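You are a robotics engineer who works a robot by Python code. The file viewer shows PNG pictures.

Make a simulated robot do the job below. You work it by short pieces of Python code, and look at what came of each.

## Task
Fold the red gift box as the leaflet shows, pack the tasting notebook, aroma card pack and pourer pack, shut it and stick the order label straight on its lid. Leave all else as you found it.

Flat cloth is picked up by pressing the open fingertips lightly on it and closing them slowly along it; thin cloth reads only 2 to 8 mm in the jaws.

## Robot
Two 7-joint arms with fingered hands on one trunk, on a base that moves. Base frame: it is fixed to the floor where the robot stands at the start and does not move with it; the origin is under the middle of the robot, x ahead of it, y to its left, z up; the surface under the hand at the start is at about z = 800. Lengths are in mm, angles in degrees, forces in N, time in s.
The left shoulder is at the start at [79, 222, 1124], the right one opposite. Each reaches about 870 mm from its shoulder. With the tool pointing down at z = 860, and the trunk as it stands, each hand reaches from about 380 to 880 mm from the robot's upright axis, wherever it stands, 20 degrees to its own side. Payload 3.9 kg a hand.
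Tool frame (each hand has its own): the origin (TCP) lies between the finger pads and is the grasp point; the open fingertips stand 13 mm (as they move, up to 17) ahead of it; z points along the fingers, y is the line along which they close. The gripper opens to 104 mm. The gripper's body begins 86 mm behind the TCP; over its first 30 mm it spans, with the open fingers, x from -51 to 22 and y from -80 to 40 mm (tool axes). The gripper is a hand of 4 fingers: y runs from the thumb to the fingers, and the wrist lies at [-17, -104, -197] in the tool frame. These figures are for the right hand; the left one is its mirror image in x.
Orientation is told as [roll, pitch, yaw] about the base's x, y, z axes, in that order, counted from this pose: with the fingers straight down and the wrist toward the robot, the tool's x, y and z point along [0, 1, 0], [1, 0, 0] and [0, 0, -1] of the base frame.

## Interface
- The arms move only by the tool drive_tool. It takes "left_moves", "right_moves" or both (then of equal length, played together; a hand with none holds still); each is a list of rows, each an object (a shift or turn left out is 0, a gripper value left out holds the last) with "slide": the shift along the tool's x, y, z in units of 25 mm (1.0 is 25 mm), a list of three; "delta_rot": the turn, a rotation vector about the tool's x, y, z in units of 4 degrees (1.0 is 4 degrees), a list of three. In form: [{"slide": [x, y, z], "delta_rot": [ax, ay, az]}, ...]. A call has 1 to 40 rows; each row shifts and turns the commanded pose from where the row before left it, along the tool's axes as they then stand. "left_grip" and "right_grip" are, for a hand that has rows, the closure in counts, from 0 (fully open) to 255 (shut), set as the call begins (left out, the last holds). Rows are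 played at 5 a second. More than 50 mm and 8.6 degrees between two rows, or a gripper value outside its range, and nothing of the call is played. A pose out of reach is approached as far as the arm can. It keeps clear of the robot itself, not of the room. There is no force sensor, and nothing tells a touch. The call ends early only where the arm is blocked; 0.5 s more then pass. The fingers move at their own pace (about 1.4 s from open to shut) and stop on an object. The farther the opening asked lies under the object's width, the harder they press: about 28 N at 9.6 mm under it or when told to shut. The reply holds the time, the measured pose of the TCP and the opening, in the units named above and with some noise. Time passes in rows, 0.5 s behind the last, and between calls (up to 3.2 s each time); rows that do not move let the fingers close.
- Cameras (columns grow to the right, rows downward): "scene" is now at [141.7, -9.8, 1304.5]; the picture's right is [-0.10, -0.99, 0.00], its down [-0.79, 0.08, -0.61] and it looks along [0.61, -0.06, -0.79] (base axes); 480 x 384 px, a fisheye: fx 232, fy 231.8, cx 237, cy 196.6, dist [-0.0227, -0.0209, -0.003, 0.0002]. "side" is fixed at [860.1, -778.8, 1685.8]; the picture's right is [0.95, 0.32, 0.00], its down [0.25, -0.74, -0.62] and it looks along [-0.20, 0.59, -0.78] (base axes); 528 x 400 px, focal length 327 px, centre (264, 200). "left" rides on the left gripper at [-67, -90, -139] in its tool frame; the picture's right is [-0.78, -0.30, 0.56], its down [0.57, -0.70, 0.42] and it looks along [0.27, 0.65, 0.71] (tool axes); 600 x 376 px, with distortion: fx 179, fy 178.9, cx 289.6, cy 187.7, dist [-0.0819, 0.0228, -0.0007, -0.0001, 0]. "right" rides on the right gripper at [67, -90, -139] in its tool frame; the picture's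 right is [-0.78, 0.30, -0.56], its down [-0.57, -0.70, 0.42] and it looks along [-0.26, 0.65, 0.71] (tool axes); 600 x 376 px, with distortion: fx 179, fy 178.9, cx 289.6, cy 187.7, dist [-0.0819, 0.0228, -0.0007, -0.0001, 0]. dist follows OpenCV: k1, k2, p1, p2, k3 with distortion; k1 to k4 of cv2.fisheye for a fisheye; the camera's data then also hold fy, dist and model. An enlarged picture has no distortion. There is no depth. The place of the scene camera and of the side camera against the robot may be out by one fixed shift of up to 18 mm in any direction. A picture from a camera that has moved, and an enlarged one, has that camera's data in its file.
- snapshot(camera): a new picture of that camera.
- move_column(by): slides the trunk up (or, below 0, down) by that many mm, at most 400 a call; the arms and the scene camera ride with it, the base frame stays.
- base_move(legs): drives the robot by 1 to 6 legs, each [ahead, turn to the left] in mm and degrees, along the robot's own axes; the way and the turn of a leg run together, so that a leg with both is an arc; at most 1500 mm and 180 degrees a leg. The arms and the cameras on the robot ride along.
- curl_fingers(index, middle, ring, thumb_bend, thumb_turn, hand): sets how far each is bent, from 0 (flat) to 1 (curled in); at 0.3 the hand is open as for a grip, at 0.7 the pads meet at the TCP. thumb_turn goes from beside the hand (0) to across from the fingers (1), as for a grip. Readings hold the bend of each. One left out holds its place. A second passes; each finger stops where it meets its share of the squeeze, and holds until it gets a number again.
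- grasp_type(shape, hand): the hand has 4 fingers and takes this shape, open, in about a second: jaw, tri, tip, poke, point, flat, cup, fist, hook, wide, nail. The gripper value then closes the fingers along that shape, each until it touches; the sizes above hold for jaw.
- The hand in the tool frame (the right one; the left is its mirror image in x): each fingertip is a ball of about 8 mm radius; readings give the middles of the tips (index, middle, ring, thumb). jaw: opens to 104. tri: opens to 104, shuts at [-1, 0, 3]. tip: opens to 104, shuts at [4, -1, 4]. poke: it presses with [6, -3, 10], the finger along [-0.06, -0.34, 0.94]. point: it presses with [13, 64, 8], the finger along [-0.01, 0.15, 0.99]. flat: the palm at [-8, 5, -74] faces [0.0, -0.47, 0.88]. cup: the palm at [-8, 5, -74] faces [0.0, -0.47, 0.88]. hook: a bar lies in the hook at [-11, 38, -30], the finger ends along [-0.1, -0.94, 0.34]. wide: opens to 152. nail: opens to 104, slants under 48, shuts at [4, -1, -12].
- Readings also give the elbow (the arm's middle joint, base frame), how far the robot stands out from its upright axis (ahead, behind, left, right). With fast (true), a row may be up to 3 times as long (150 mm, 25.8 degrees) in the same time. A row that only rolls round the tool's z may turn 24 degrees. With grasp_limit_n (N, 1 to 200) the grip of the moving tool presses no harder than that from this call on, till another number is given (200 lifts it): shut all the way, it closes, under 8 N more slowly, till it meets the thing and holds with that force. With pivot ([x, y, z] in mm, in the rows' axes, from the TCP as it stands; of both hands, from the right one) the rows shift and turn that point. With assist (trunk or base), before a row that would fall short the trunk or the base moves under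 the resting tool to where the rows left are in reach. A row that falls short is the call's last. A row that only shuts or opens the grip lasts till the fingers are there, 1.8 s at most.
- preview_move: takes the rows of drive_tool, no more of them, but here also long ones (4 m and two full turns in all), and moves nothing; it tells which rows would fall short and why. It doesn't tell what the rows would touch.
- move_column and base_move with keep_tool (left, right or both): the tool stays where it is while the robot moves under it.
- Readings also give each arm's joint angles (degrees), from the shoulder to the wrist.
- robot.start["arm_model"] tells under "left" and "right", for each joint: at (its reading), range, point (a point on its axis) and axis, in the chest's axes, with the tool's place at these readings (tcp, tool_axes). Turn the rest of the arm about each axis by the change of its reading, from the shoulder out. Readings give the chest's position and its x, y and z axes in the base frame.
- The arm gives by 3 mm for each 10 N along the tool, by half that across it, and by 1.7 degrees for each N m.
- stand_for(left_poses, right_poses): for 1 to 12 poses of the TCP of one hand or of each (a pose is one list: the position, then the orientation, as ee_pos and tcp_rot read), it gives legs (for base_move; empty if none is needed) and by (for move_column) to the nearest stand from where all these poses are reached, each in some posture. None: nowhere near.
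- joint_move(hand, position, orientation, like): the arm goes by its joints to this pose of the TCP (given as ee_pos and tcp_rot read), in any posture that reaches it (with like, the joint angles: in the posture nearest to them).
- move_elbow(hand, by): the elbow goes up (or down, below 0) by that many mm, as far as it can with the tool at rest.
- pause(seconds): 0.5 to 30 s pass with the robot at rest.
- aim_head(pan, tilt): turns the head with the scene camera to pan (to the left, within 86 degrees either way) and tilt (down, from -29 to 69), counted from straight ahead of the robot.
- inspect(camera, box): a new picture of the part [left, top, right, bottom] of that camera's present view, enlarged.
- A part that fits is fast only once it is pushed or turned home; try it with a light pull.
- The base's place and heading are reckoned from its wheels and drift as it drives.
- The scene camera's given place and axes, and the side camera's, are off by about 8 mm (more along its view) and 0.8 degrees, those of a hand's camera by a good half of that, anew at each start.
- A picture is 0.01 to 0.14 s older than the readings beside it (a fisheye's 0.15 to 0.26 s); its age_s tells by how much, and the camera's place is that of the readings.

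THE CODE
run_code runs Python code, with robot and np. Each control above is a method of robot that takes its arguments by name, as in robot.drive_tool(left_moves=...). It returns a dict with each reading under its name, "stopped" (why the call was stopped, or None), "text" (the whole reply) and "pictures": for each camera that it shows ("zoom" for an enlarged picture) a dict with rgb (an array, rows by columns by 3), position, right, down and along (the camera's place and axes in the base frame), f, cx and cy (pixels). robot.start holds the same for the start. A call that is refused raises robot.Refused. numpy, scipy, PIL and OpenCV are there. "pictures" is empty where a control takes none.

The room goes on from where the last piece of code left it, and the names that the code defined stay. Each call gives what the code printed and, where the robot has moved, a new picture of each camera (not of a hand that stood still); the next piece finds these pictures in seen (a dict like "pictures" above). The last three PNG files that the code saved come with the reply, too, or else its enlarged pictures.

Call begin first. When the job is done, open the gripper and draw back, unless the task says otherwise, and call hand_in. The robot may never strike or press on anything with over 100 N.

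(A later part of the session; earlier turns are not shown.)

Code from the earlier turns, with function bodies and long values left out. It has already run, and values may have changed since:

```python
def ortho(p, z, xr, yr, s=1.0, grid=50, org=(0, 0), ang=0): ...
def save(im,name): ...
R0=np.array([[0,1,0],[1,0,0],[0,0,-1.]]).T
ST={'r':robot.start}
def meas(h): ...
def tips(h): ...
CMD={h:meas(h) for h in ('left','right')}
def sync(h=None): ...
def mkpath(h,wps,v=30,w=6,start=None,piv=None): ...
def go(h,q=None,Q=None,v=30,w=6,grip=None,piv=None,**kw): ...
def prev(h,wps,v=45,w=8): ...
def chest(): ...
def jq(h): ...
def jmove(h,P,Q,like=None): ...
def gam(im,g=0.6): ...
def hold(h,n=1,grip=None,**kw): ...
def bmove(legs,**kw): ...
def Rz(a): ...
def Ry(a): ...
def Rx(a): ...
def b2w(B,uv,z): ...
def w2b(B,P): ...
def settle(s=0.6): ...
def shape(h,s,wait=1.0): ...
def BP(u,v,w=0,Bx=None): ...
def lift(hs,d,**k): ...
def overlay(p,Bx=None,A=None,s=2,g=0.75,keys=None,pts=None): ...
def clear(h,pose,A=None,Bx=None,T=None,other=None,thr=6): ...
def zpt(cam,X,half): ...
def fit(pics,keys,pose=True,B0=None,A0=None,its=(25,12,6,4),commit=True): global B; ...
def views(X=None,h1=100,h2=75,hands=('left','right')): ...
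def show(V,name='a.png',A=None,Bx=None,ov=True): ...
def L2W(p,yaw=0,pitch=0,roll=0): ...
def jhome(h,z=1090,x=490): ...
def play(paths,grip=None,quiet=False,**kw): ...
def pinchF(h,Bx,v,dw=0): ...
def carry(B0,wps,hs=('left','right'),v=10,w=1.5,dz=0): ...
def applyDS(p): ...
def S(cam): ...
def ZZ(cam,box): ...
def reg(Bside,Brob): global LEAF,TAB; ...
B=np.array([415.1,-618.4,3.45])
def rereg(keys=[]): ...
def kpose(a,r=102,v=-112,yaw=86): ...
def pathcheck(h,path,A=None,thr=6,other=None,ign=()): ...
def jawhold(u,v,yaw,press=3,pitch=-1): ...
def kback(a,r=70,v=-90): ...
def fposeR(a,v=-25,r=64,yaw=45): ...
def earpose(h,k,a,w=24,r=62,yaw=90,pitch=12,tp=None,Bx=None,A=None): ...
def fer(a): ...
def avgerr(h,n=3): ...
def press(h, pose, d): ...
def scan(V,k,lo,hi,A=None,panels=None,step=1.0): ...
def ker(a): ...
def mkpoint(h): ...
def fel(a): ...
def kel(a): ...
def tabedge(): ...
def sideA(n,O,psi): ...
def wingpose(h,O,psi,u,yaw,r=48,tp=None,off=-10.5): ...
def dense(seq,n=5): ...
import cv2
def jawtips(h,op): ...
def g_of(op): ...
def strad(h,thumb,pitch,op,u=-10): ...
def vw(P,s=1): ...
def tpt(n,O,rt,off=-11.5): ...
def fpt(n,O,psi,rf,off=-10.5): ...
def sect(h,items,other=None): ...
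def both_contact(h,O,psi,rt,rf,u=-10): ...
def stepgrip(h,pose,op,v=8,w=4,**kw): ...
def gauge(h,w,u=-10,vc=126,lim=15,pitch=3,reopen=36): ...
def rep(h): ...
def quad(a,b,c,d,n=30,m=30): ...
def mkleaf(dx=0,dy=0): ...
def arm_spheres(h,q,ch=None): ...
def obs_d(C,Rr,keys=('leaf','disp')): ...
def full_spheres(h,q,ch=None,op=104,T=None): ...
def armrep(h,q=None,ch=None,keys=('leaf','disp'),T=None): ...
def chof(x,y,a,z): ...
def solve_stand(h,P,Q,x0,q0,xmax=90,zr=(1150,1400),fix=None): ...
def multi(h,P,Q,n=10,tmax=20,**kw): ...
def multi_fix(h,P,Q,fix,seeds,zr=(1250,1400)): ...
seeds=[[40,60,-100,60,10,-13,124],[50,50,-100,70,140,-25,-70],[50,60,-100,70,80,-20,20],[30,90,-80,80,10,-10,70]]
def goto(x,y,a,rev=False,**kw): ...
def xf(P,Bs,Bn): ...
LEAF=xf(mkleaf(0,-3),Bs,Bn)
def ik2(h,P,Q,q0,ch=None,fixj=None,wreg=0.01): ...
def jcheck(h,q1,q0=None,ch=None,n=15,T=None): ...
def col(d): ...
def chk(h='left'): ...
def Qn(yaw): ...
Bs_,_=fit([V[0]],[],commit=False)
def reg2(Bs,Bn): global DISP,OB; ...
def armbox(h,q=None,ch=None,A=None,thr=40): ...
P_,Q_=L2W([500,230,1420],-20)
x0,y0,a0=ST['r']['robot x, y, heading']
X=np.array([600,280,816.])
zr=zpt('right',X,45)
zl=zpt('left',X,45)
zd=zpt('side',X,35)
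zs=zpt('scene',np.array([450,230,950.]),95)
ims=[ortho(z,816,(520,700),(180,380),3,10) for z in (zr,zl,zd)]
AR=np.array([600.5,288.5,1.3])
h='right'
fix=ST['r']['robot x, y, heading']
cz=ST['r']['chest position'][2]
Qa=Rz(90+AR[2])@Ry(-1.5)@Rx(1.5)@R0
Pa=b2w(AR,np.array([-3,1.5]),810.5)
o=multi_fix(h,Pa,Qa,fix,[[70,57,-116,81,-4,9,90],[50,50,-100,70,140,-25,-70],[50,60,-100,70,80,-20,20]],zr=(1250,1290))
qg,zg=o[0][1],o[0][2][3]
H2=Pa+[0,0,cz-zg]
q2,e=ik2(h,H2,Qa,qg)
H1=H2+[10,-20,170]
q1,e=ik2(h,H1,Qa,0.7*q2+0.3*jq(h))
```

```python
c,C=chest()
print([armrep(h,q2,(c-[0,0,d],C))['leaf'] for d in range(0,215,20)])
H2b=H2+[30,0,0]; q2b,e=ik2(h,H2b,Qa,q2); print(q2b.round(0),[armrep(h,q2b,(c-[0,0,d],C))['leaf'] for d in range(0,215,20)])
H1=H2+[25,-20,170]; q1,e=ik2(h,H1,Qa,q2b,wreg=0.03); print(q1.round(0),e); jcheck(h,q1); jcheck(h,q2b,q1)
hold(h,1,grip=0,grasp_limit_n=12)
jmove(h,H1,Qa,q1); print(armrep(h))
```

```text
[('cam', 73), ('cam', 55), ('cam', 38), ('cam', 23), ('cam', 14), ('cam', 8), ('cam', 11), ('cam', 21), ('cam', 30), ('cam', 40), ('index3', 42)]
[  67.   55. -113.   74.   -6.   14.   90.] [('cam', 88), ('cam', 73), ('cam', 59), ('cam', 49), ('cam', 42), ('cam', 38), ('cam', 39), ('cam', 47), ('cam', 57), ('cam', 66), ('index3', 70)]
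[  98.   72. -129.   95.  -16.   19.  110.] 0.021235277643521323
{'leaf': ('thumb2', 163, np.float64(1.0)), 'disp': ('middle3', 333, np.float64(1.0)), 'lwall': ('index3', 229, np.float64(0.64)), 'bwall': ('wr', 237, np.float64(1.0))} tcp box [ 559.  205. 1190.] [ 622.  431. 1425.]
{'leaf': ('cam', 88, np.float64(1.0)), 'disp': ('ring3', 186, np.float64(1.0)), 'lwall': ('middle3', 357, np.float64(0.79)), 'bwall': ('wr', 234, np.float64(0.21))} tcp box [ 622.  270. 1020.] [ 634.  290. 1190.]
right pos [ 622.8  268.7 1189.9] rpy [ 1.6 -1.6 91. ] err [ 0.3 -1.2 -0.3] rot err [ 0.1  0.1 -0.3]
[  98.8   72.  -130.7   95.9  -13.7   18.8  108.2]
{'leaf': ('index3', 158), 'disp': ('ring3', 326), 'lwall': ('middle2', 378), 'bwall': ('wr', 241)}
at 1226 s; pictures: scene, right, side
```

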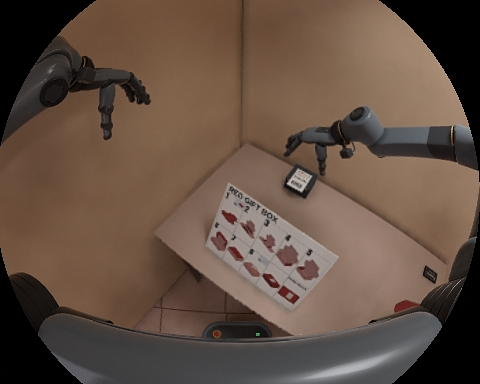

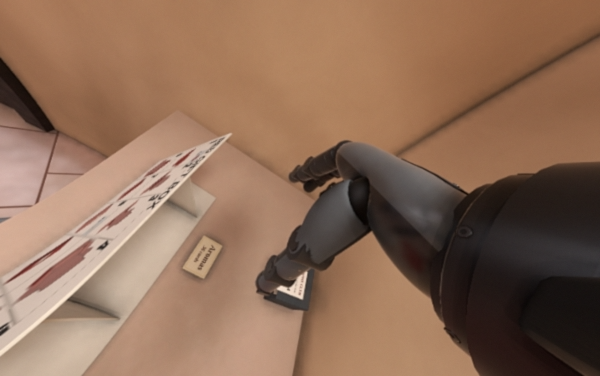

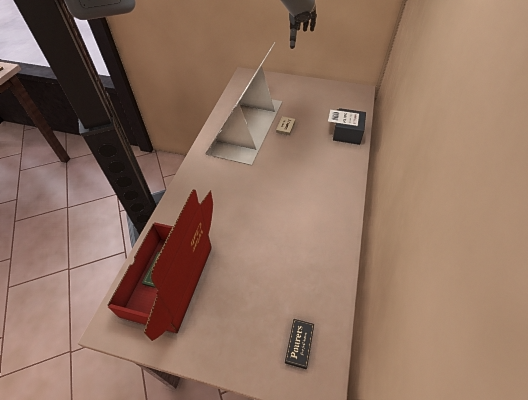

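```python
shape(h,'tri')
jmove(h,H2b,Qa,q2b); print(armrep(h))
zlab3=zpt('right',np.array([815,325,880.]),70)
for d in (-60,-50,-50):
    col(d); print(jq(h).round(0),armrep(h),armrep('left')['leaf'])
zr=zpt('right',np.array([AR[0],AR[1],813.]),110)
save(np.hstack([ortho(zr,813,(-70,70),(-80,80),4,10,AR[:2],AR[2]),cv2.resize(zlab3['rgb'],(890,560))]),'a.png')
```

```text
right tri [0.31, 0.3, 0.95, 0.3, 0.98] [[12.2, 56.5, 3.0], [-10.8, 60.3, 4.1], [-29.9, -6.9, -54.4], [0.0, -59.9, 1.5]]
right pos [ 627.9  290.3 1019.5] rpy [ 1.6 -1.3 91.3] err [ 0.4  0.4 -0.7] rot err [-0.2  0.1  0. ]
[  67.6   55.1 -113.    74.3   -5.7   14.5   89.9]
{'leaf': ('cam', 89), 'disp': ('middle3', 195), 'lwall': ('middle2', 358), 'bwall': ('wr', 251)}
col [56.5, 31.8, 1417.5] L [ 283.7  532.5 1359. ] R [628.1 289.  960.7]
[  67.   55. -113.   74.   -6.   14.   90.] {'leaf': ('cam', 51), 'disp': ('ring1', 160), 'lwall': ('middle2', 358), 'bwall': ('wr', 249)} ('index3', 330)
col [56.3, 31.7, 1363.6] L [ 284.   533.2 1307.7] R [628.2 288.8 910.2]
[  68.   55. -113.   75.   -6.   14.   90.] {'leaf': ('cam', 39), 'disp': ('ring1', 133), 'lwall': ('middle2', 358), 'bwall': ('wr', 250)} ('index3', 288)
col [55.9, 32.0, 1314.8] L [ 283.6  532.7 1259.1] R [628.5 289.7 860.2]
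[  68.   55. -113.   74.   -6.   14.   90.] {'leaf': ('cam', 57), 'disp': ('ring1', 121), 'lwall': ('middle2', 357), 'bwall': ('wr', 250)} ('index3', 250)
at 1242 s; pictures: scene, right, left, side, a.png
```

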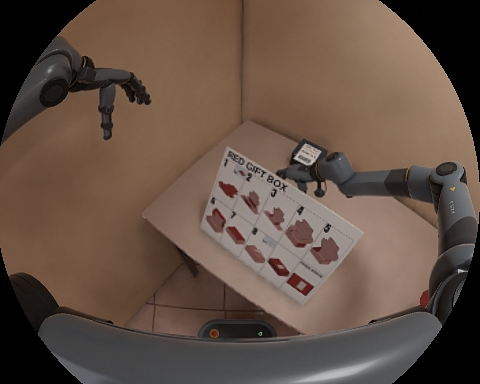

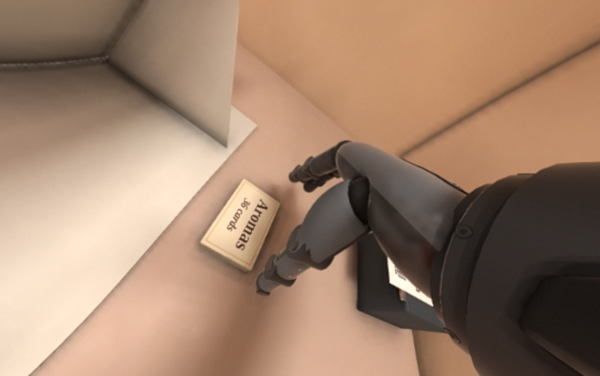

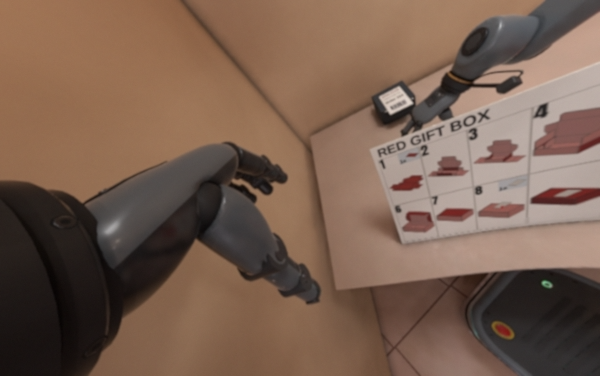

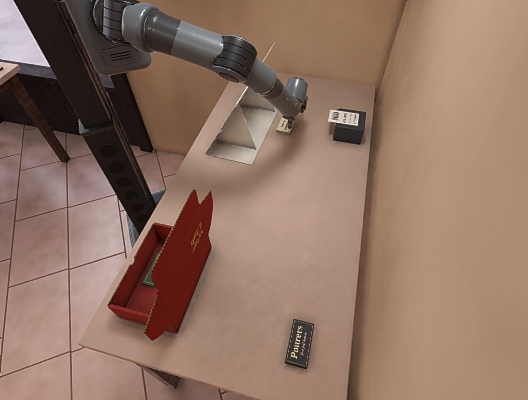

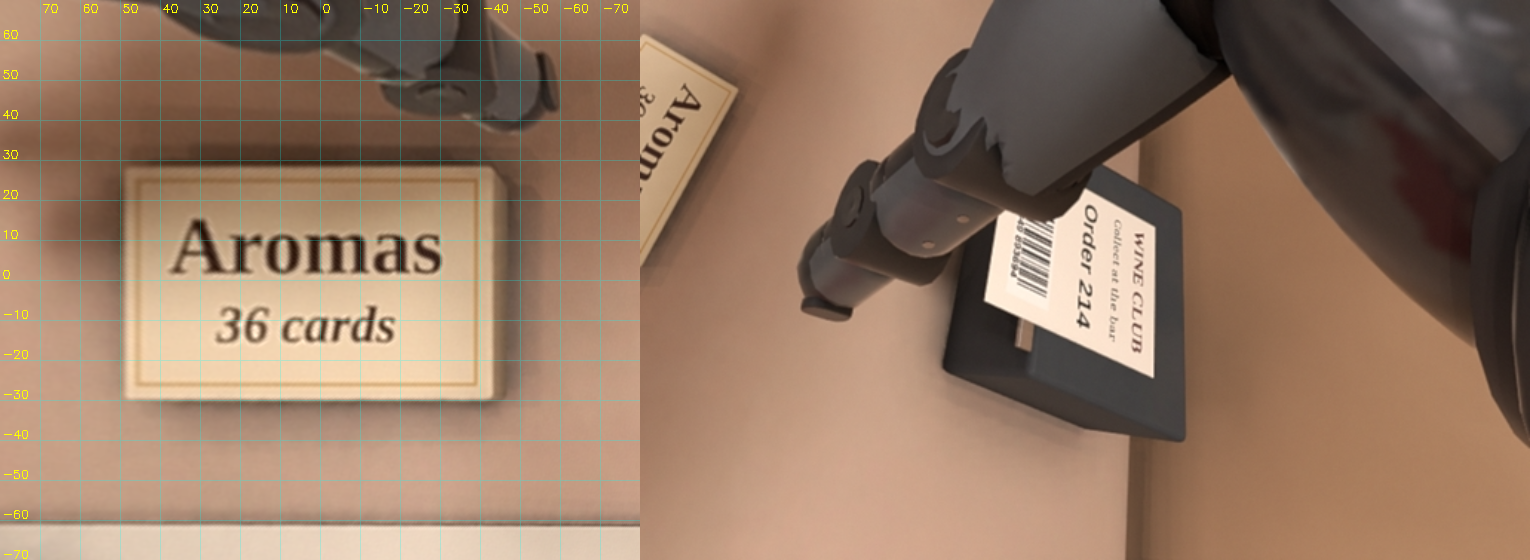

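```python
AR[:2]=b2w(AR,np.array([-0.7,3.0]),0)[:2]
col(-22)
Pa=b2w(AR,np.array([0,0.8]),810.5)
go(h,Pa+[0,0,22],Qa,v=6); e0=avgerr(h); print(e0,jq(h).round(0),armrep(h),w2b(AR,tips(h)))
go(h,Pa+[0,0,7]-e0,Qa,v=3,quiet=True); print(avgerr(h)-e0,tips(h)[:,2],w2b(AR,tips(h)))
e1=avgerr(h)-e0
if e1[2]<2:
    go(h,Pa-e0,Qa,v=2,quiet=True); print(avgerr(h)-e0,tips(h)[:,2])
    hold(h,4,grip=255,grasp_limit_n=9); settle(1.0)
    print(ST['r']['right_gripper_width'],ST['r']['right_fingertips'],tips(h)[:,2],avgerr(h)-e0)
zr=zpt('right',np.array([AR[0],AR[1],813.]),110); zd=zpt('side',np.array([AR[0],AR[1],830.]),28)
save(np.hstack([cv2.resize(zr['rgb'],(900,564)),cv2.resize(zd['rgb'],(745,564))]),'a.png')
```

```text
col [55.9, 31.6, 1294.0] L [ 283.6  533.4 1237.1] R [628.4 289.6 838.5]
right pos [597.6 292.  831.5] rpy [ 1.5 -1.4 91.5] err [-2.1 -0.3 -1. ] rot err [-0.1 -0.   0.2]
[-2.  -0.4 -0.9] [  67.   55. -113.   79.   -7.   10.   91.] {'leaf': ('index3', 44), 'disp': ('palm', 146), 'lwall': ('middle2', 353), 'bwall': ('wr', 279)} [[-14.5  57. ]
 [  8.5  60.9]
 [ 29.3  -7.6]
 [ -1.9 -59.4]]
[2.2 0.4 1. ] [817.2 815.6 871.9 815.5] [[-10.4  57.7]
 [ 12.6  61.6]
 [ 33.4  -6.9]
 [  2.3 -58.7]]
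[1.  0.4 0.7] [809.8 808.8 864.6 808.3]
88.8 [[11.2, 48.8, 5.7], [-11.3, 48.2, 4.1], [-30.1, -4.3, -64.1], [0.3, -57.9, 2.0]] [808.8 809.8 876.3 809.8] [ 1.4 -0.6  2.7]
at 1271 s; pictures: scene, right, left, side, a.png
```

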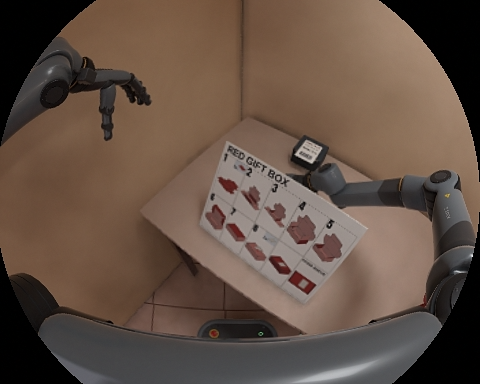

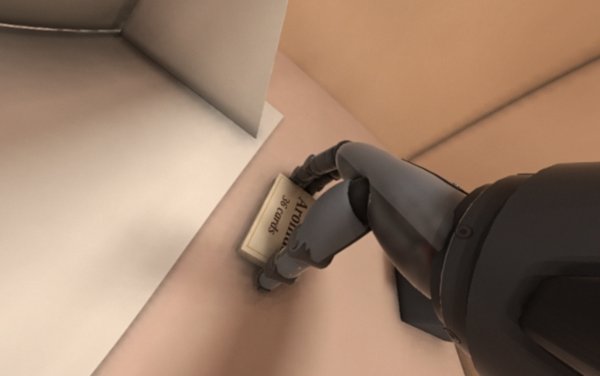

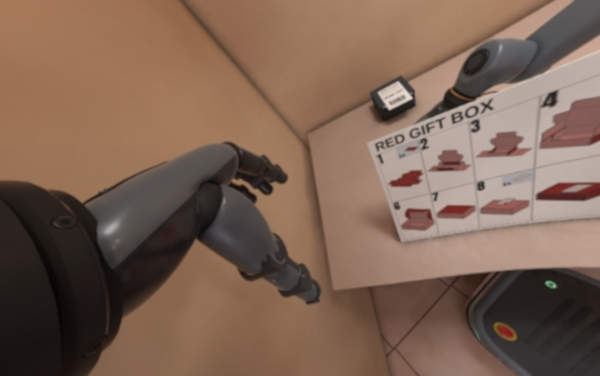

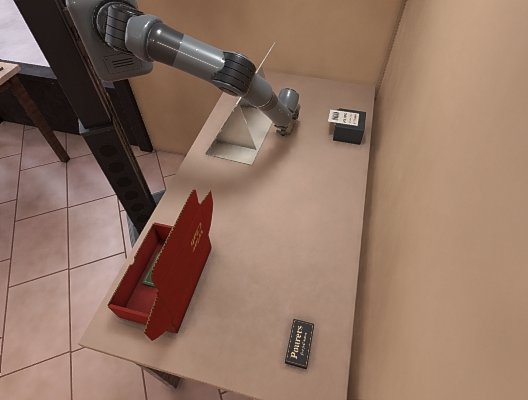

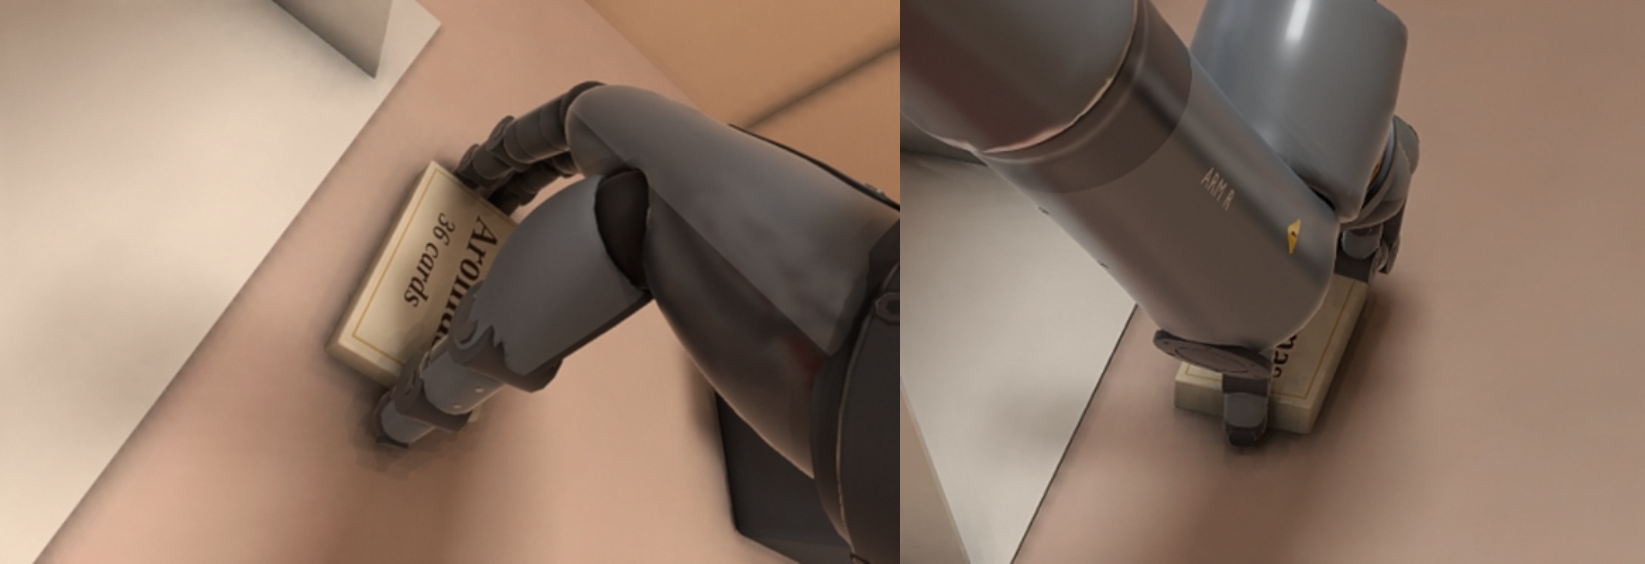

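```python
lift([h],18,v=4); chk(h)
go(h,CMD[h][0]+[35,0,5],None,v=7,quiet=True); chk(h)
r0=ZZ('right',[200,130,400,330])['rgb']
col(90); chk(h); col(88); chk(h)
r1=ZZ('right',[200,130,400,330])['rgb']
def Qr(yaw): return Rz(yaw)@Ry(-1.5)@Rx(1.5)@R0
z=CMD[h][0][2]
wp=[(np.array([645,220,z+50]),Qr(80)),(np.array([630,120,z+70]),Qr(60))]
prev(h,wp)
for w_ in wp: go(h,*w_,v=15,w=3,quiet=True); chk(h)
save(np.hstack([r0,r1]),'a.png')
```

```text
89.0 [  66.   55. -112.   78.   -7.   10.   90.] {'leaf': ('index3', 46), 'disp': ('palm', 143), 'lwall': ('middle1', 358), 'bwall': ('wr', 277)}
90.7 [  66.   54. -112.   72.   -5.   15.   89.] {'leaf': ('cam', 76), 'disp': ('palm', 111), 'lwall': ('middle1', 361), 'bwall': ('wr', 243)}
col [55.3, 30.8, 1384.2] L [ 284.7  532.4 1325.1] R [638.  292.7 923.6]
88.3 [  66.   54. -112.   71.   -6.   16.   90.] {'leaf': ('cam', 46), 'disp': ('ring1', 134), 'lwall': ('middle1', 361), 'bwall': ('wr', 243)}
col [56.0, 31.4, 1469.8] L [ 284.8  533.3 1413.7] R [ 636.4  292.7 1012.6]
90.9 [  67.   54. -112.   72.   -5.   15.   89.] {'leaf': ('cam', 87), 'disp': ('middle3', 182), 'lwall': ('middle1', 360), 'bwall': ('wr', 243)}
every row is in reach
right fingertips at the last pose, as now bent (base frame): [[644.0, 167.0, 1079.0], [662.0, 155.0, 1079.0], [654.0, 98.0, 1145.0], [600.0, 70.0, 1079.0]]
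88.4 [  72.   72. -116.   92.   -7.    6.   96.] {'leaf': ('cam', 122), 'disp': ('middle3', 206), 'lwall': ('middle1', 437), 'bwall': ('palm', 253)}
89.6 [  65.   92. -114.  113.   -9.  -11.  102.] {'leaf': ('thumb2', 88), 'disp': ('middle3', 251), 'lwall': ('index2', 542), 'bwall': ('palm', 272)}
at 1288 s; pictures: scene, right, left, side, a.png
```

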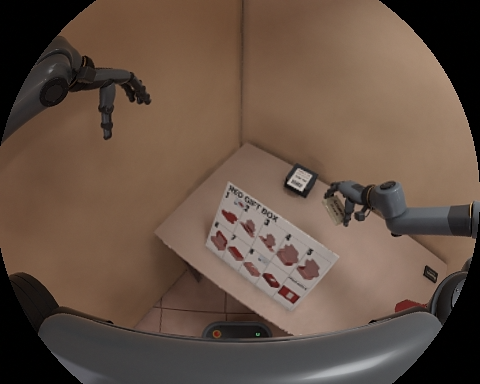

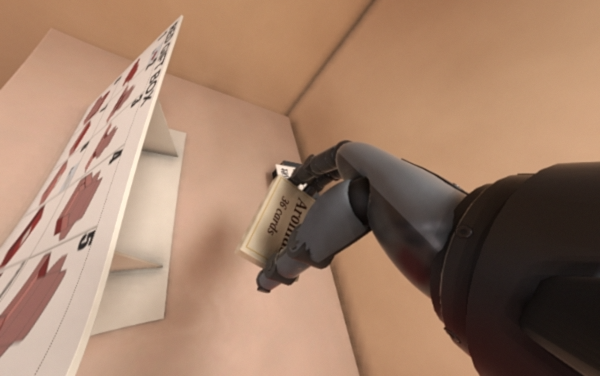

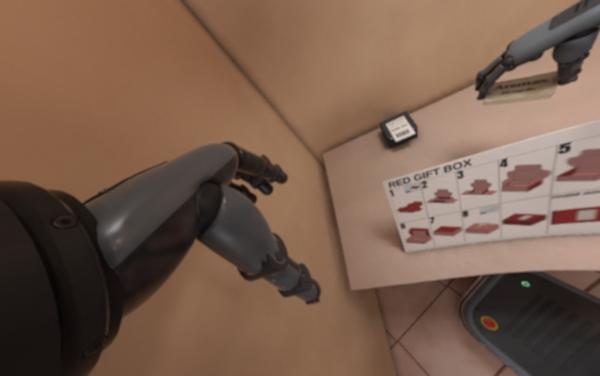

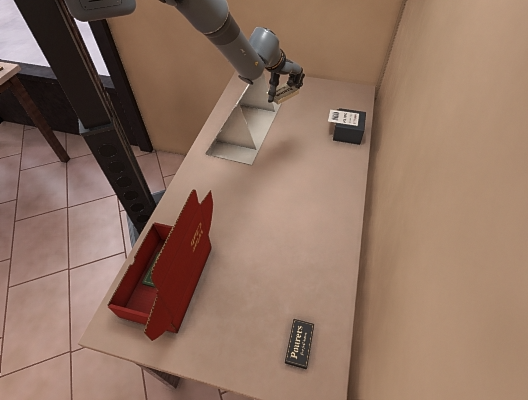

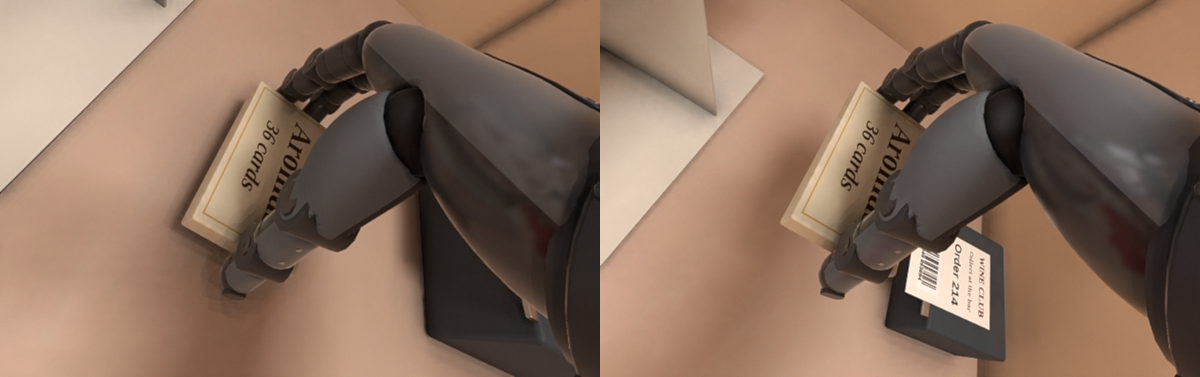

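```python
bmove([[0,-22]]); settle(.5); sync(); chk(h); print(meas(h)[0],armbox(h,thr=80))
z=CMD[h][0][2]
go(h,np.array([520,-130,z]),Qr(20),v=12,w=3,quiet=True); chk(h); print(armbox(h,thr=80),clear(h,CMD[h],thr=60))
bmove([[0,-35]],keep_tool='right'); settle(.5); sync(); chk(h); print(meas(h)[0],armbox(h,thr=80))
go(h,np.array([440,-260,z-20]),Qr(10),v=12,w=3,quiet=True); chk(h); print(armbox(h,thr=80),clear(h,CMD[h],thr=60))
bmove([[0,-35]],keep_tool='right'); settle(.5); sync(); chk(h); print(meas(h)[0],armbox(h,thr=80),armrep('left'))
V=views(BP(0,0,100),130,75)
Bs_,_=fit([V[0]],[],commit=False); fit(V[1:2],[],commit=True); reg2(Bs_,B.copy()); V[0]=zpt('side',BP(0,0,100),130); show(V)
```

```text
[55.0, 32.0, 18.5] [581.0, 239.0, 563.0, 570.0]
90.0 [  65.   92. -114.  113.   -9.  -11.  102.] {'leaf': ('index3', 165), 'disp': ('index3', 400), 'lwall': ('sh', 718), 'bwall': ('middle1', 284)}
[ 621.  -103.9 1081.9] {}
89.8 [  51.  102. -112.  133.  -19.  -34.  116.] {'leaf': ('index3', 131), 'disp': ('index3', 468), 'lwall': ('sh', 718), 'bwall': ('middle1', 383)}
{} []
[55.6, 29.8, -16.8] [581.0, 235.0, 564.0, 464.0]
90.1 [  75.   54. -112.  116.   13.  -34.   90.] {'leaf': ('index3', 131), 'disp': ('index3', 470), 'lwall': ('sh', 756), 'bwall': ('middle1', 386)}
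[ 519.8 -129.9 1083.4] {}
89.1 [  61.   78. -111.  122.   -6.  -29.   96.] {'leaf': ('index2', 257), 'disp': ('index3', 610), 'lwall': ('sh', 757), 'bwall': ('middle1', 473)}
{} []
[57.2, 32.8, -51.9] [581.0, 235.0, 564.0, 337.0]
89.1 [  83.   29. -116.   98.   22.  -20.   78.] {'leaf': ('index3', 259), 'disp': ('index3', 610), 'lwall': ('sh', 734), 'bwall': ('middle1', 472)}
[ 440.9 -261.8 1062.5] {} {'leaf': ('thumb2', 386), 'disp': ('elb', 684), 'lwall': ('elb', 415), 'bwall': ('fore', 359)}
B [480.9, -473.4, 5.2] {} n [285] med 0.49
B [482.2, -473.5, 5.0] {} n [119] med 0.46
at 1320 s; pictures: scene, right, left, side, a.png
```

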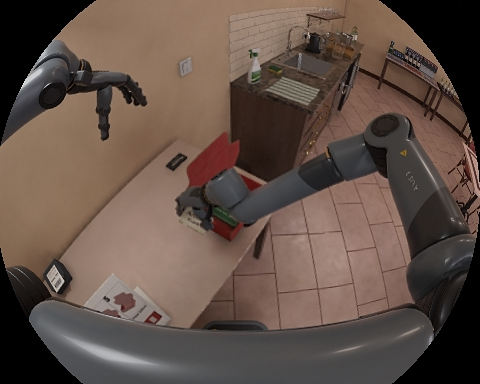

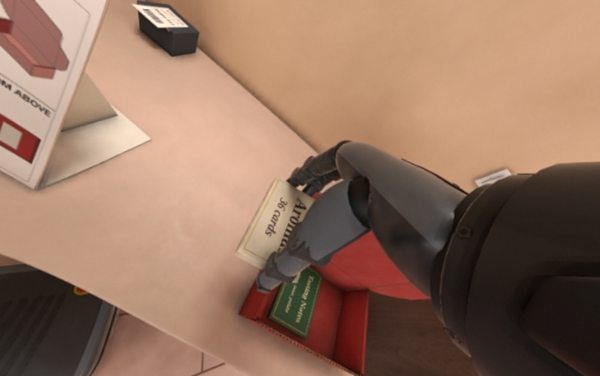

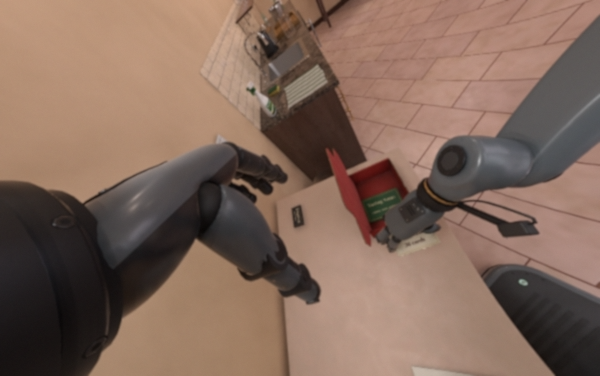

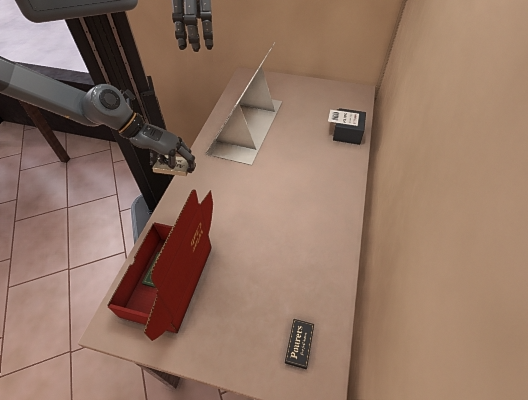

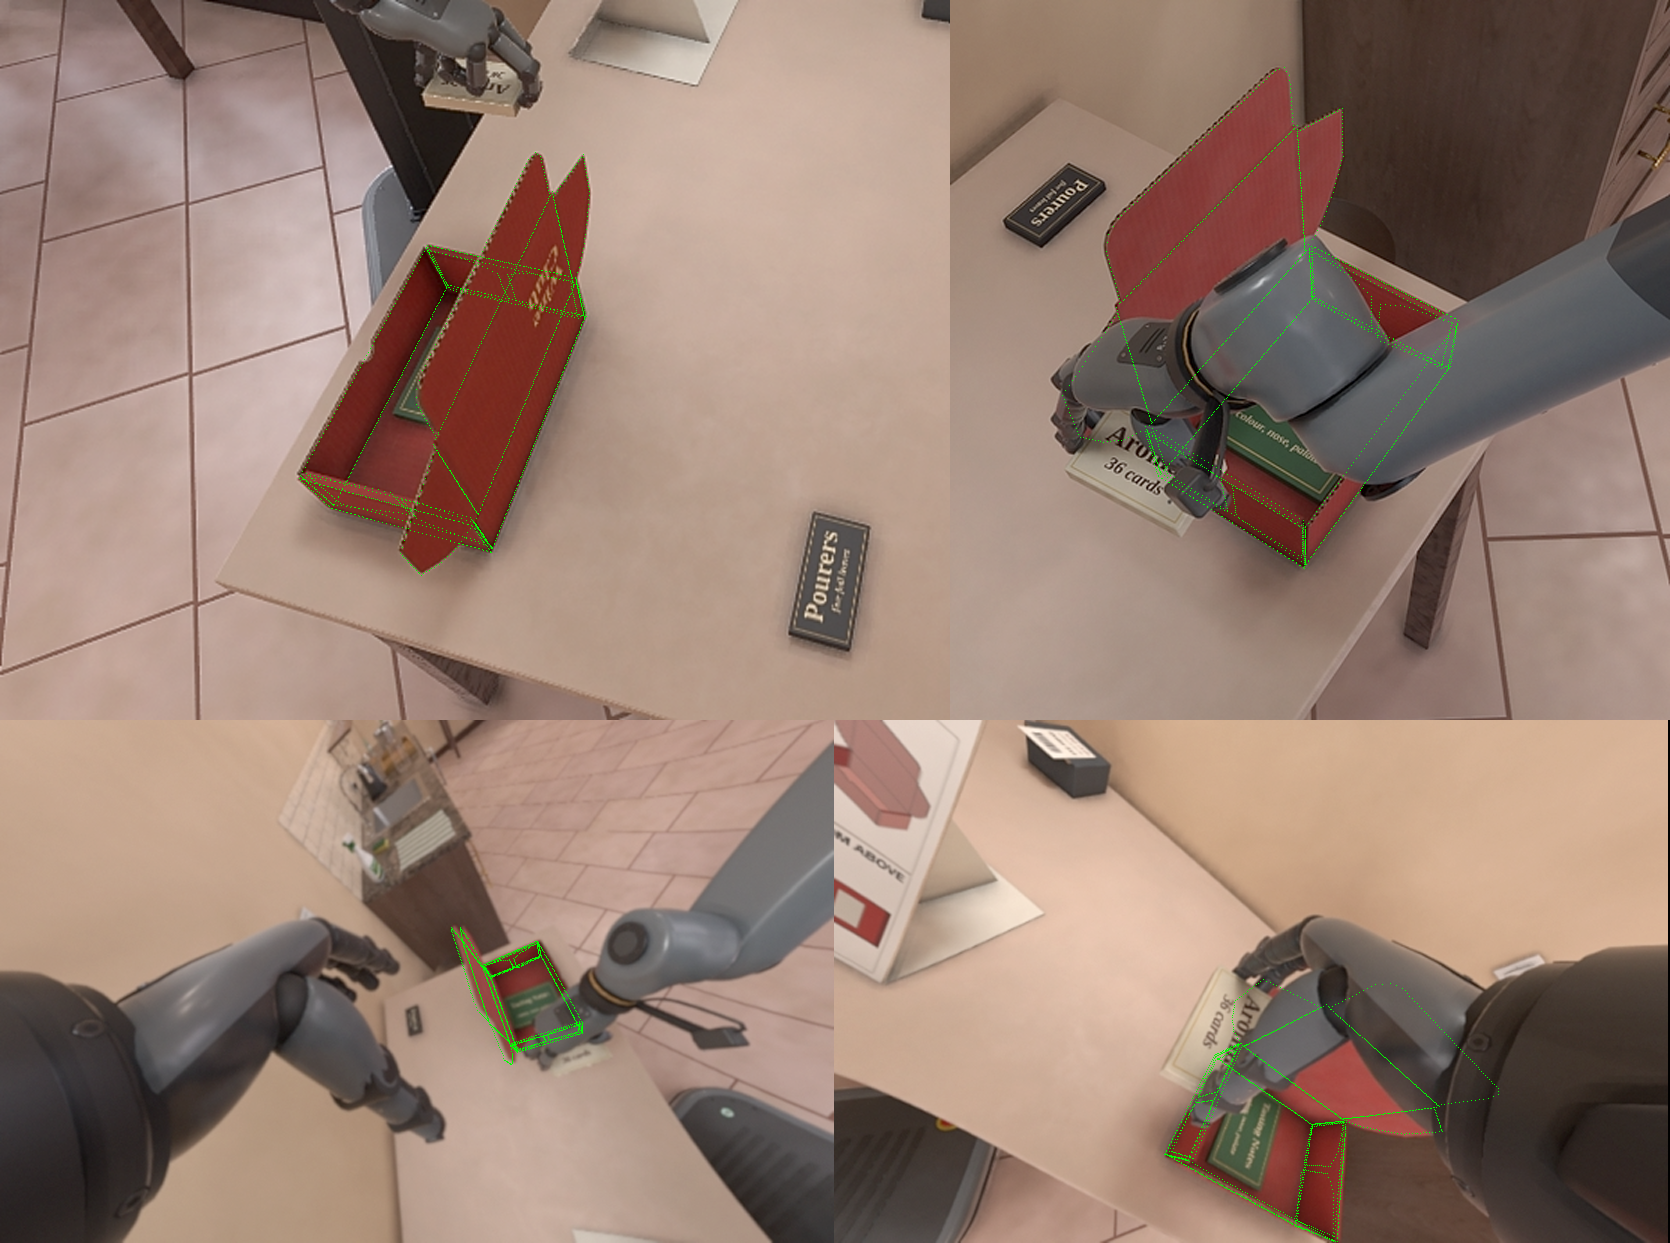

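```python
col(-135); chk(h)
Qb=Qr(B[2])
prev(h,[(BP(-15,130,125),Qb),(BP(-3,-70,120),Qb),(BP(-3,-70,60),Qb)])
print(clear(h,(BP(-3,-70,12),Qb),thr=15))
```

```text
col [56.9, 31.3, 1344.9] L [ 547.4 -218.8 1280.8] R [ 439.9 -260.8  928.1]
89.9 [  82.   29. -116.   98.   22.  -20.   78.] {'leaf': ('cam', 258), 'disp': ('index2', 587), 'lwall': ('sh', 734), 'bwall': ('middle1', 471)}
right hand would fall short: row 7, 8, 9 (row 7: joint 3 at its end (1 is at the shoulder); short by 6.0 mm and 0.0 degrees; the last pose is in reach with the trunk moved by -100.0 mm; with assist the robot looks for a place from which the rows are in reach)
right fingertips at the last pose, as now bent (base frame): [[532.0, -529.0, 857.0], [533.0, -551.0, 857.0], [481.0, -577.0, 923.0], [427.0, -551.0, 857.0]]
['base:thumb2 -1', 'F:thumb2 13', 'FER:ring2 7', 'KER:ring1 7', 'OR:palm 14', 'SR:palm 8', 'IR:palm 7', 'table:thumb2 0']
at 1326 s; pictures: scene, right, left, side
```

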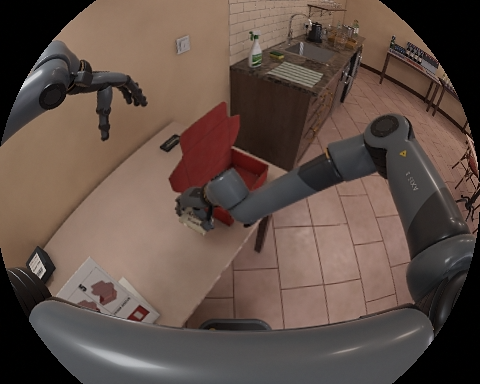

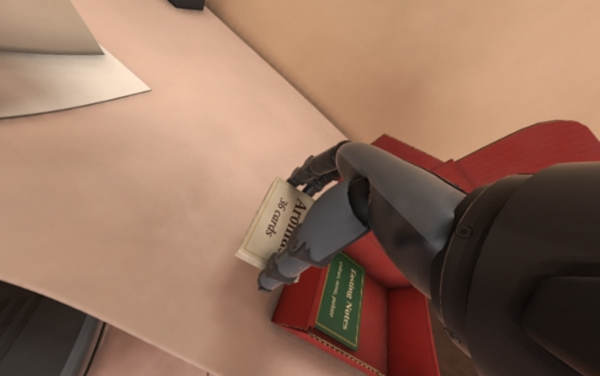

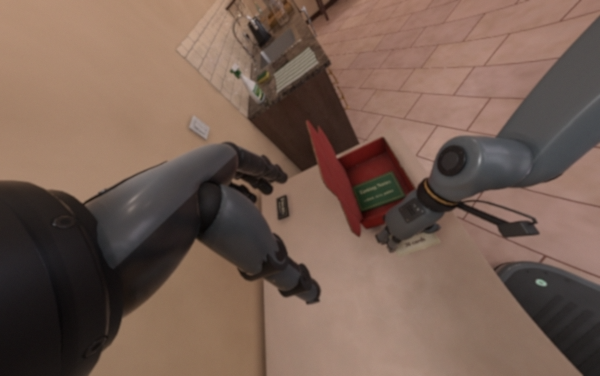

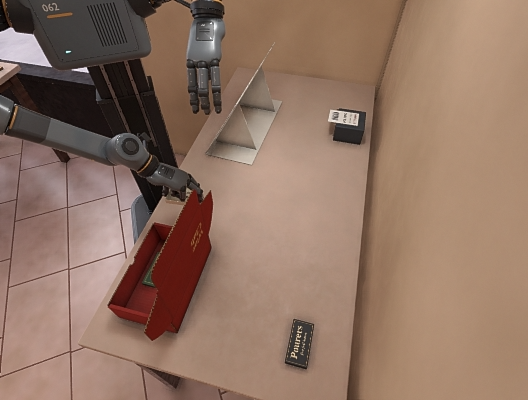

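```python
path=mkpath(h,[(BP(-20,130,125),Qb),(BP(-8,30,120),Qb)],v=12,w=3); pathcheck(h,path,thr=12)
play({h:path}); chk(h)
bmove([[0,-14],[115,0]],keep_tool='right'); settle(.5); sync(); chk(h); print(w2b(B,meas(h)[0]),meas('left')[0])
V=views(BP(0,0,100),130,75)
Bs_,_=fit([V[0]],[],commit=False); fit(V[2:3],[],commit=False); fit(V[1:3],[],commit=True); reg2(Bs_,B.copy()); V[0]=zpt('side',BP(0,0,100),130); show(V)
Qb=Qr(B[2]); prev(h,[(BP(-3,-68,120),Qb),(BP(-3,-68,10),Qb)]); print(clear('left',(CMD['left'][0]-[0,0,100],CMD['left'][1]),thr=80))
```

```text
right n 17 {}
right pos [ 471.1 -444.2  919.4] rpy [ 1.7 -1.4  5.3] err [-0.5  0.2 -2.1] rot err [0.2 0.1 0.3]
90.3 [  89.   24. -133.   69.   40.    9.   75.] {'leaf': ('cam', 406), 'disp': ('index2', 739), 'lwall': ('sh', 734), 'bwall': ('middle1', 451)}
[104.7, -70.7, -65.9] [581.0, 240.0, 565.0, 289.0]
89.7 [  90.   13. -124.   80.   25.   -4.   84.] {'leaf': ('cam', 407), 'disp': ('index2', 743), 'lwall': ('sh', 818), 'bwall': ('middle1', 454)}
[-9.3 26.5] [ 517.2 -436.6 1278.6]
B [482.2, -473.6, 4.9] {} n [275] med 0.56
B [474.7, -478.5, 4.9] {} n [258] med 1.25
B [481.6, -477.0, 5.4] {} n [134, 175] med 1.20
right hand would fall short: row 6 (row 6: joint 3 at its end (1 is at the shoulder); short by 29.0 mm and 0.0 degrees; the last pose is in reach with the trunk moved by -150.0 mm; with assist the robot looks for a place from which the rows are in reach)
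right fingertips at the last pose, as now bent (base frame): [[531.0, -529.0, 808.0], [532.0, -551.0, 809.0], [481.0, -576.0, 875.0], [427.0, -551.0, 808.0]]
['T:ring3 52']
at 1346 s; pictures: scene, right, left, side, a.png
```

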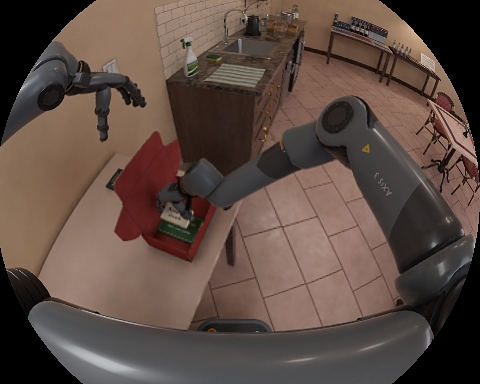

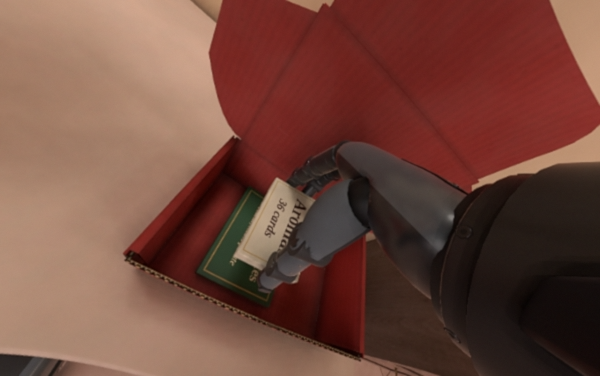

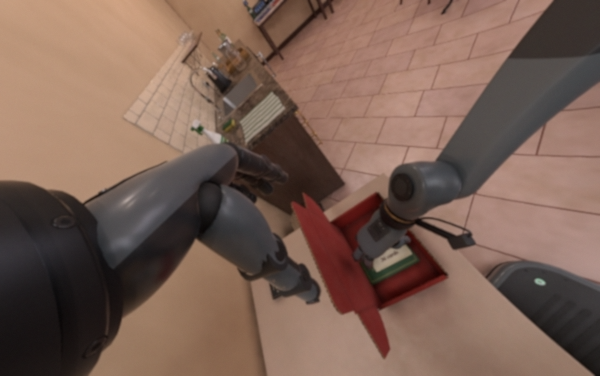

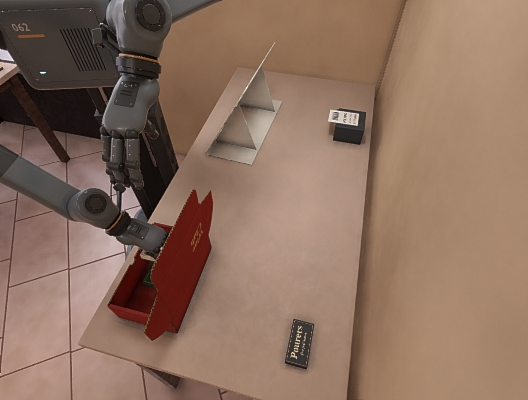

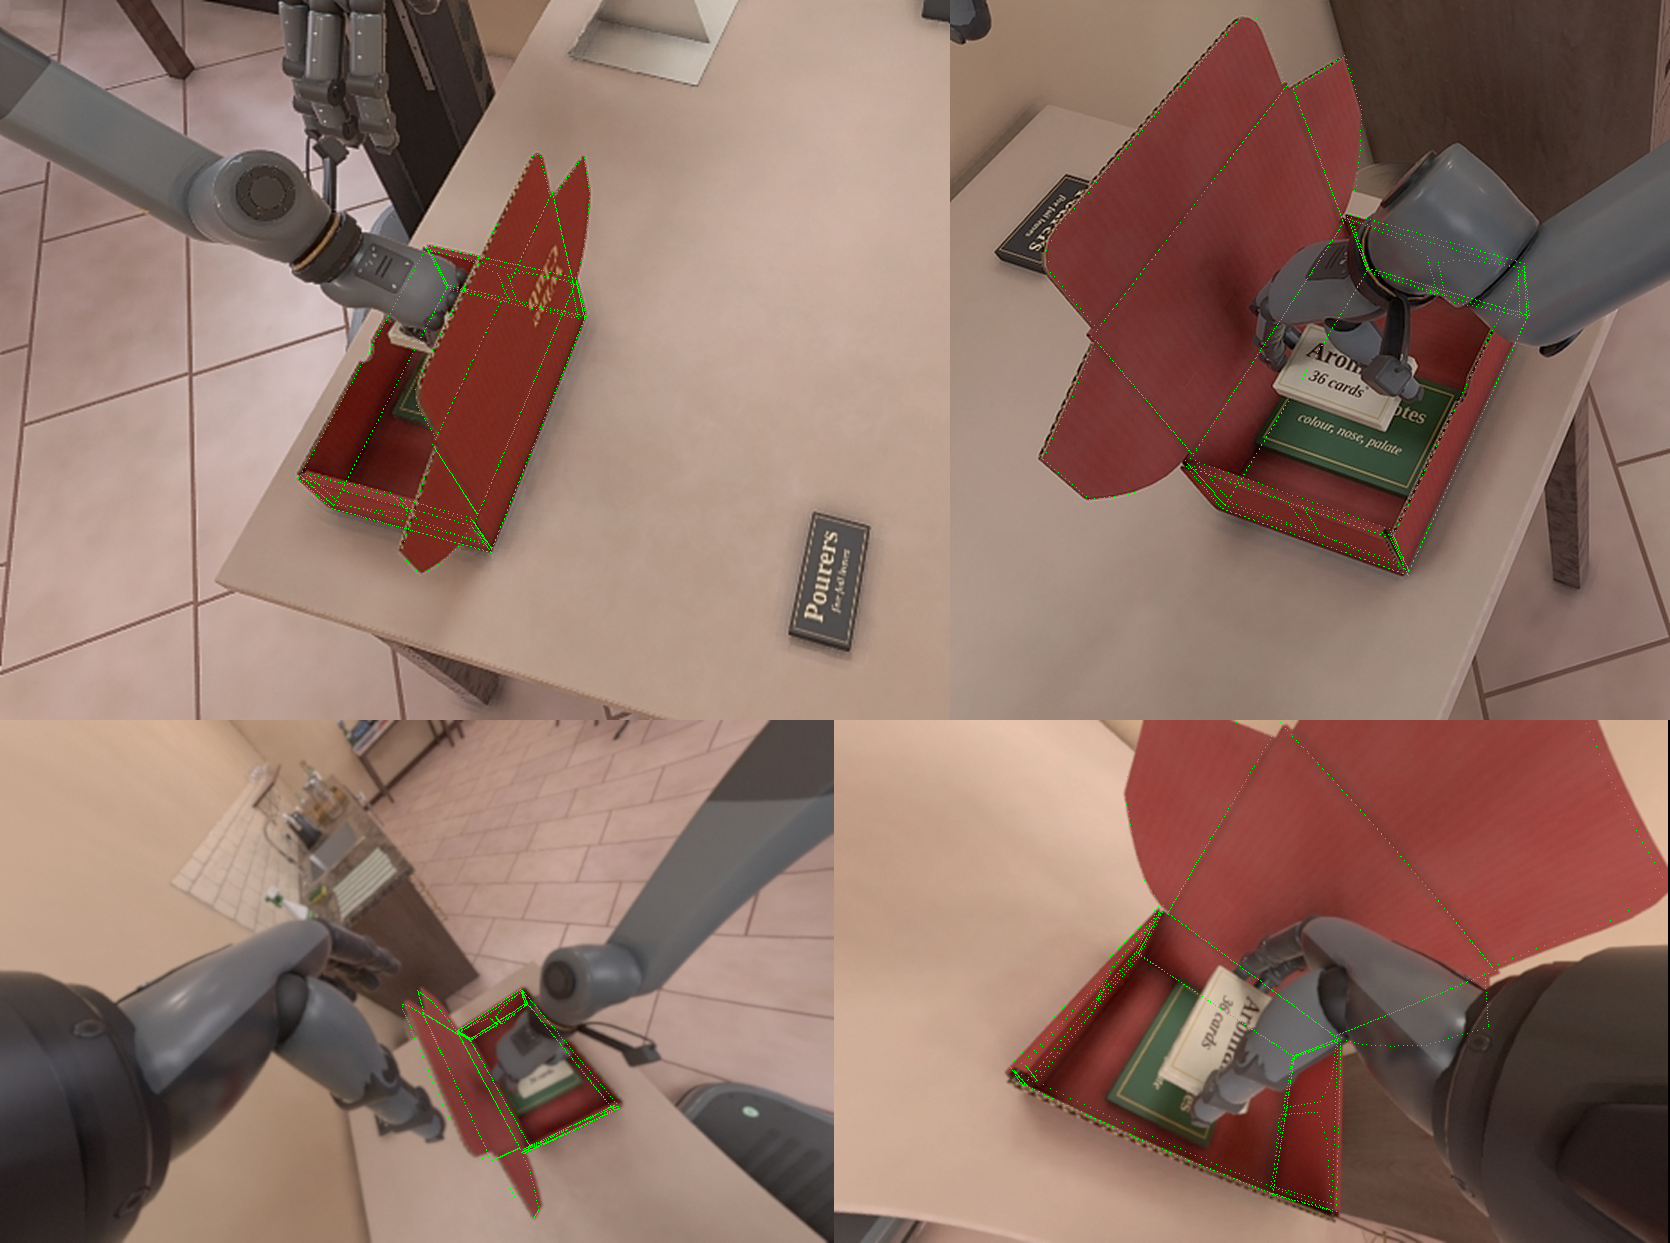

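```python
prev('left',[(CMD['left'][0]+[20,40,50],None)]); go('left',CMD['left'][0]+[20,40,50],None,v=20,quiet=True)
go(h,BP(-3,-67,120),Qb,v=10); chk(h); print(armbox(h,thr=60))
col(-60); p=meas(h)[0]; print(w2b(B,p),p[2]-801.5)
zr=S('right'); Br,_=fit([zr],[],commit=False); print(w2b(Br,p))
zs=zpt('scene',BP(0,-50,40),40); zd=zpt('side',BP(0,-50,40),60)
save(np.hstack([overlay(zr,s=1.5)[:560],cv2.resize(gam(zd['rgb'],0.7),(740,560)),cv2.resize(gam(zs['rgb'],0.7),(560,560))]),'a.png')
```

```text
every row is in reach
left fingertips at the last pose, as now bent (base frame): [[530.0, -457.0, 1326.0], [553.0, -456.0, 1325.0], [577.0, -454.0, 1328.0], [534.0, -337.0, 1329.0]]
right pos [ 483.4 -542.6  922. ] rpy [ 1.5 -1.4  5.2] err [-1.5  1.3  0.5] rot err [-0.   0.1 -0.2]
90.6 [  92.    7. -136.   58.   32.   16.   85.] {'leaf': ('cam', 495), 'disp': ('index2', 825), 'lwall': ('sh', 818), 'bwall': ('middle1', 446)}
{}
col [104.9, -76.1, 1285.0] L [ 537.2 -397.3 1270.5] R [ 483.9 -543.   863. ]
[ -3.9 -66. ] 61.5
B [481.8, -480.0, 5.0] {} n [133] med 0.65
[ -3.4 -62.9]
at 1359 s; pictures: scene, right, left, side
```

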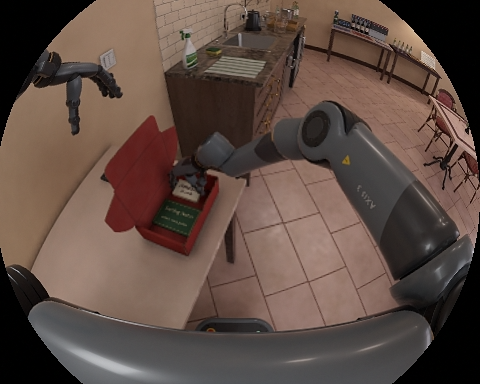

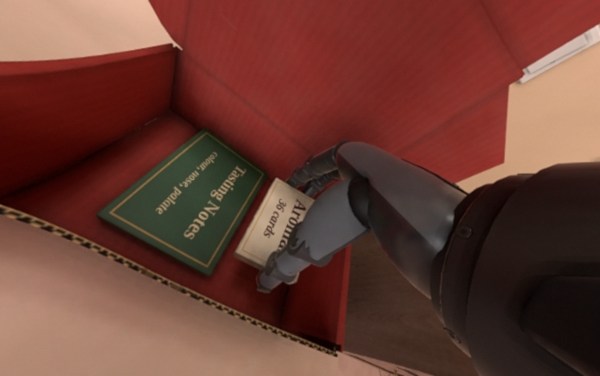

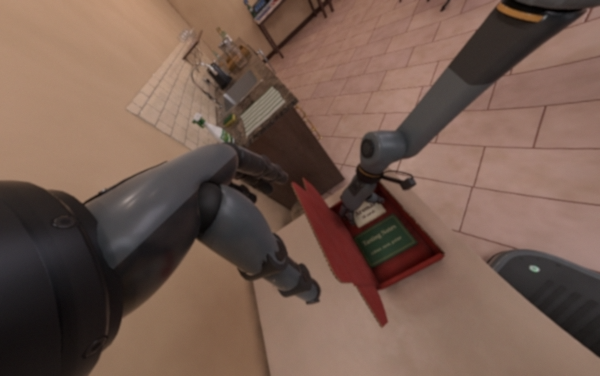

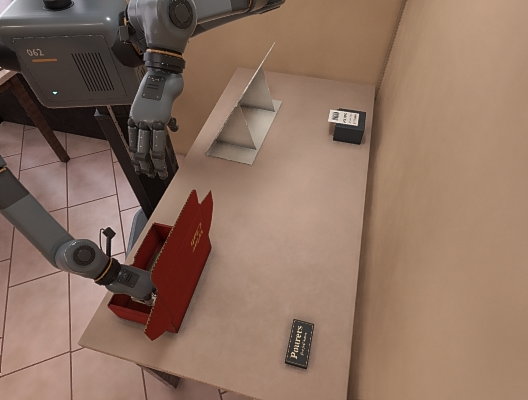

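```python
go(h,BP(-3,-70,61),Qb,v=3,quiet=True)
col(-36); chk(h); e0=avgerr(h)
go(h,BP(-3,-70,14)-[0,0,e0[2]],Qb,v=3,quiet=True); print(avgerr(h,2)-e0,tips(h)[:,2]); chk(h)
hold(h,3,grip=8); settle(.5); chk(h)
lift([h],25,v=5)
col(130)
V=views(BP(0,0,30),90,50); show(V,ov=False)
```

```text
col [103.1, -75.8, 1249.2] L [ 538.6 -396.1 1233.3] R [ 484.1 -546.8  826.4]
89.8 [  90.    6. -137.   55.   29.   18.   87.] {'leaf': ('cam', 489), 'disp': ('index2', 825), 'lwall': ('sh', 818), 'bwall': ('middle1', 445)}
[ 0.4 -1.1  3.6] [815.1 816.3 882.1 814.5]
86.6 [  88.    6. -136.   53.   26.   19.   89.] {'leaf': ('cam', 489), 'disp': ('index2', 827), 'lwall': ('sh', 817), 'bwall': ('middle1', 446)}
99.0 [  88.    6. -135.   53.   26.   18.   88.] {'leaf': ('cam', 488), 'disp': ('index3', 823), 'lwall': ('sh', 817), 'bwall': ('middle2', 440)}
col [103.6, -74.8, 1375.2] L [ 537.6 -395.8 1364. ] R [ 486.9 -547.6  972. ]
at 1382 s; pictures: scene, right, left, side, a.png
```

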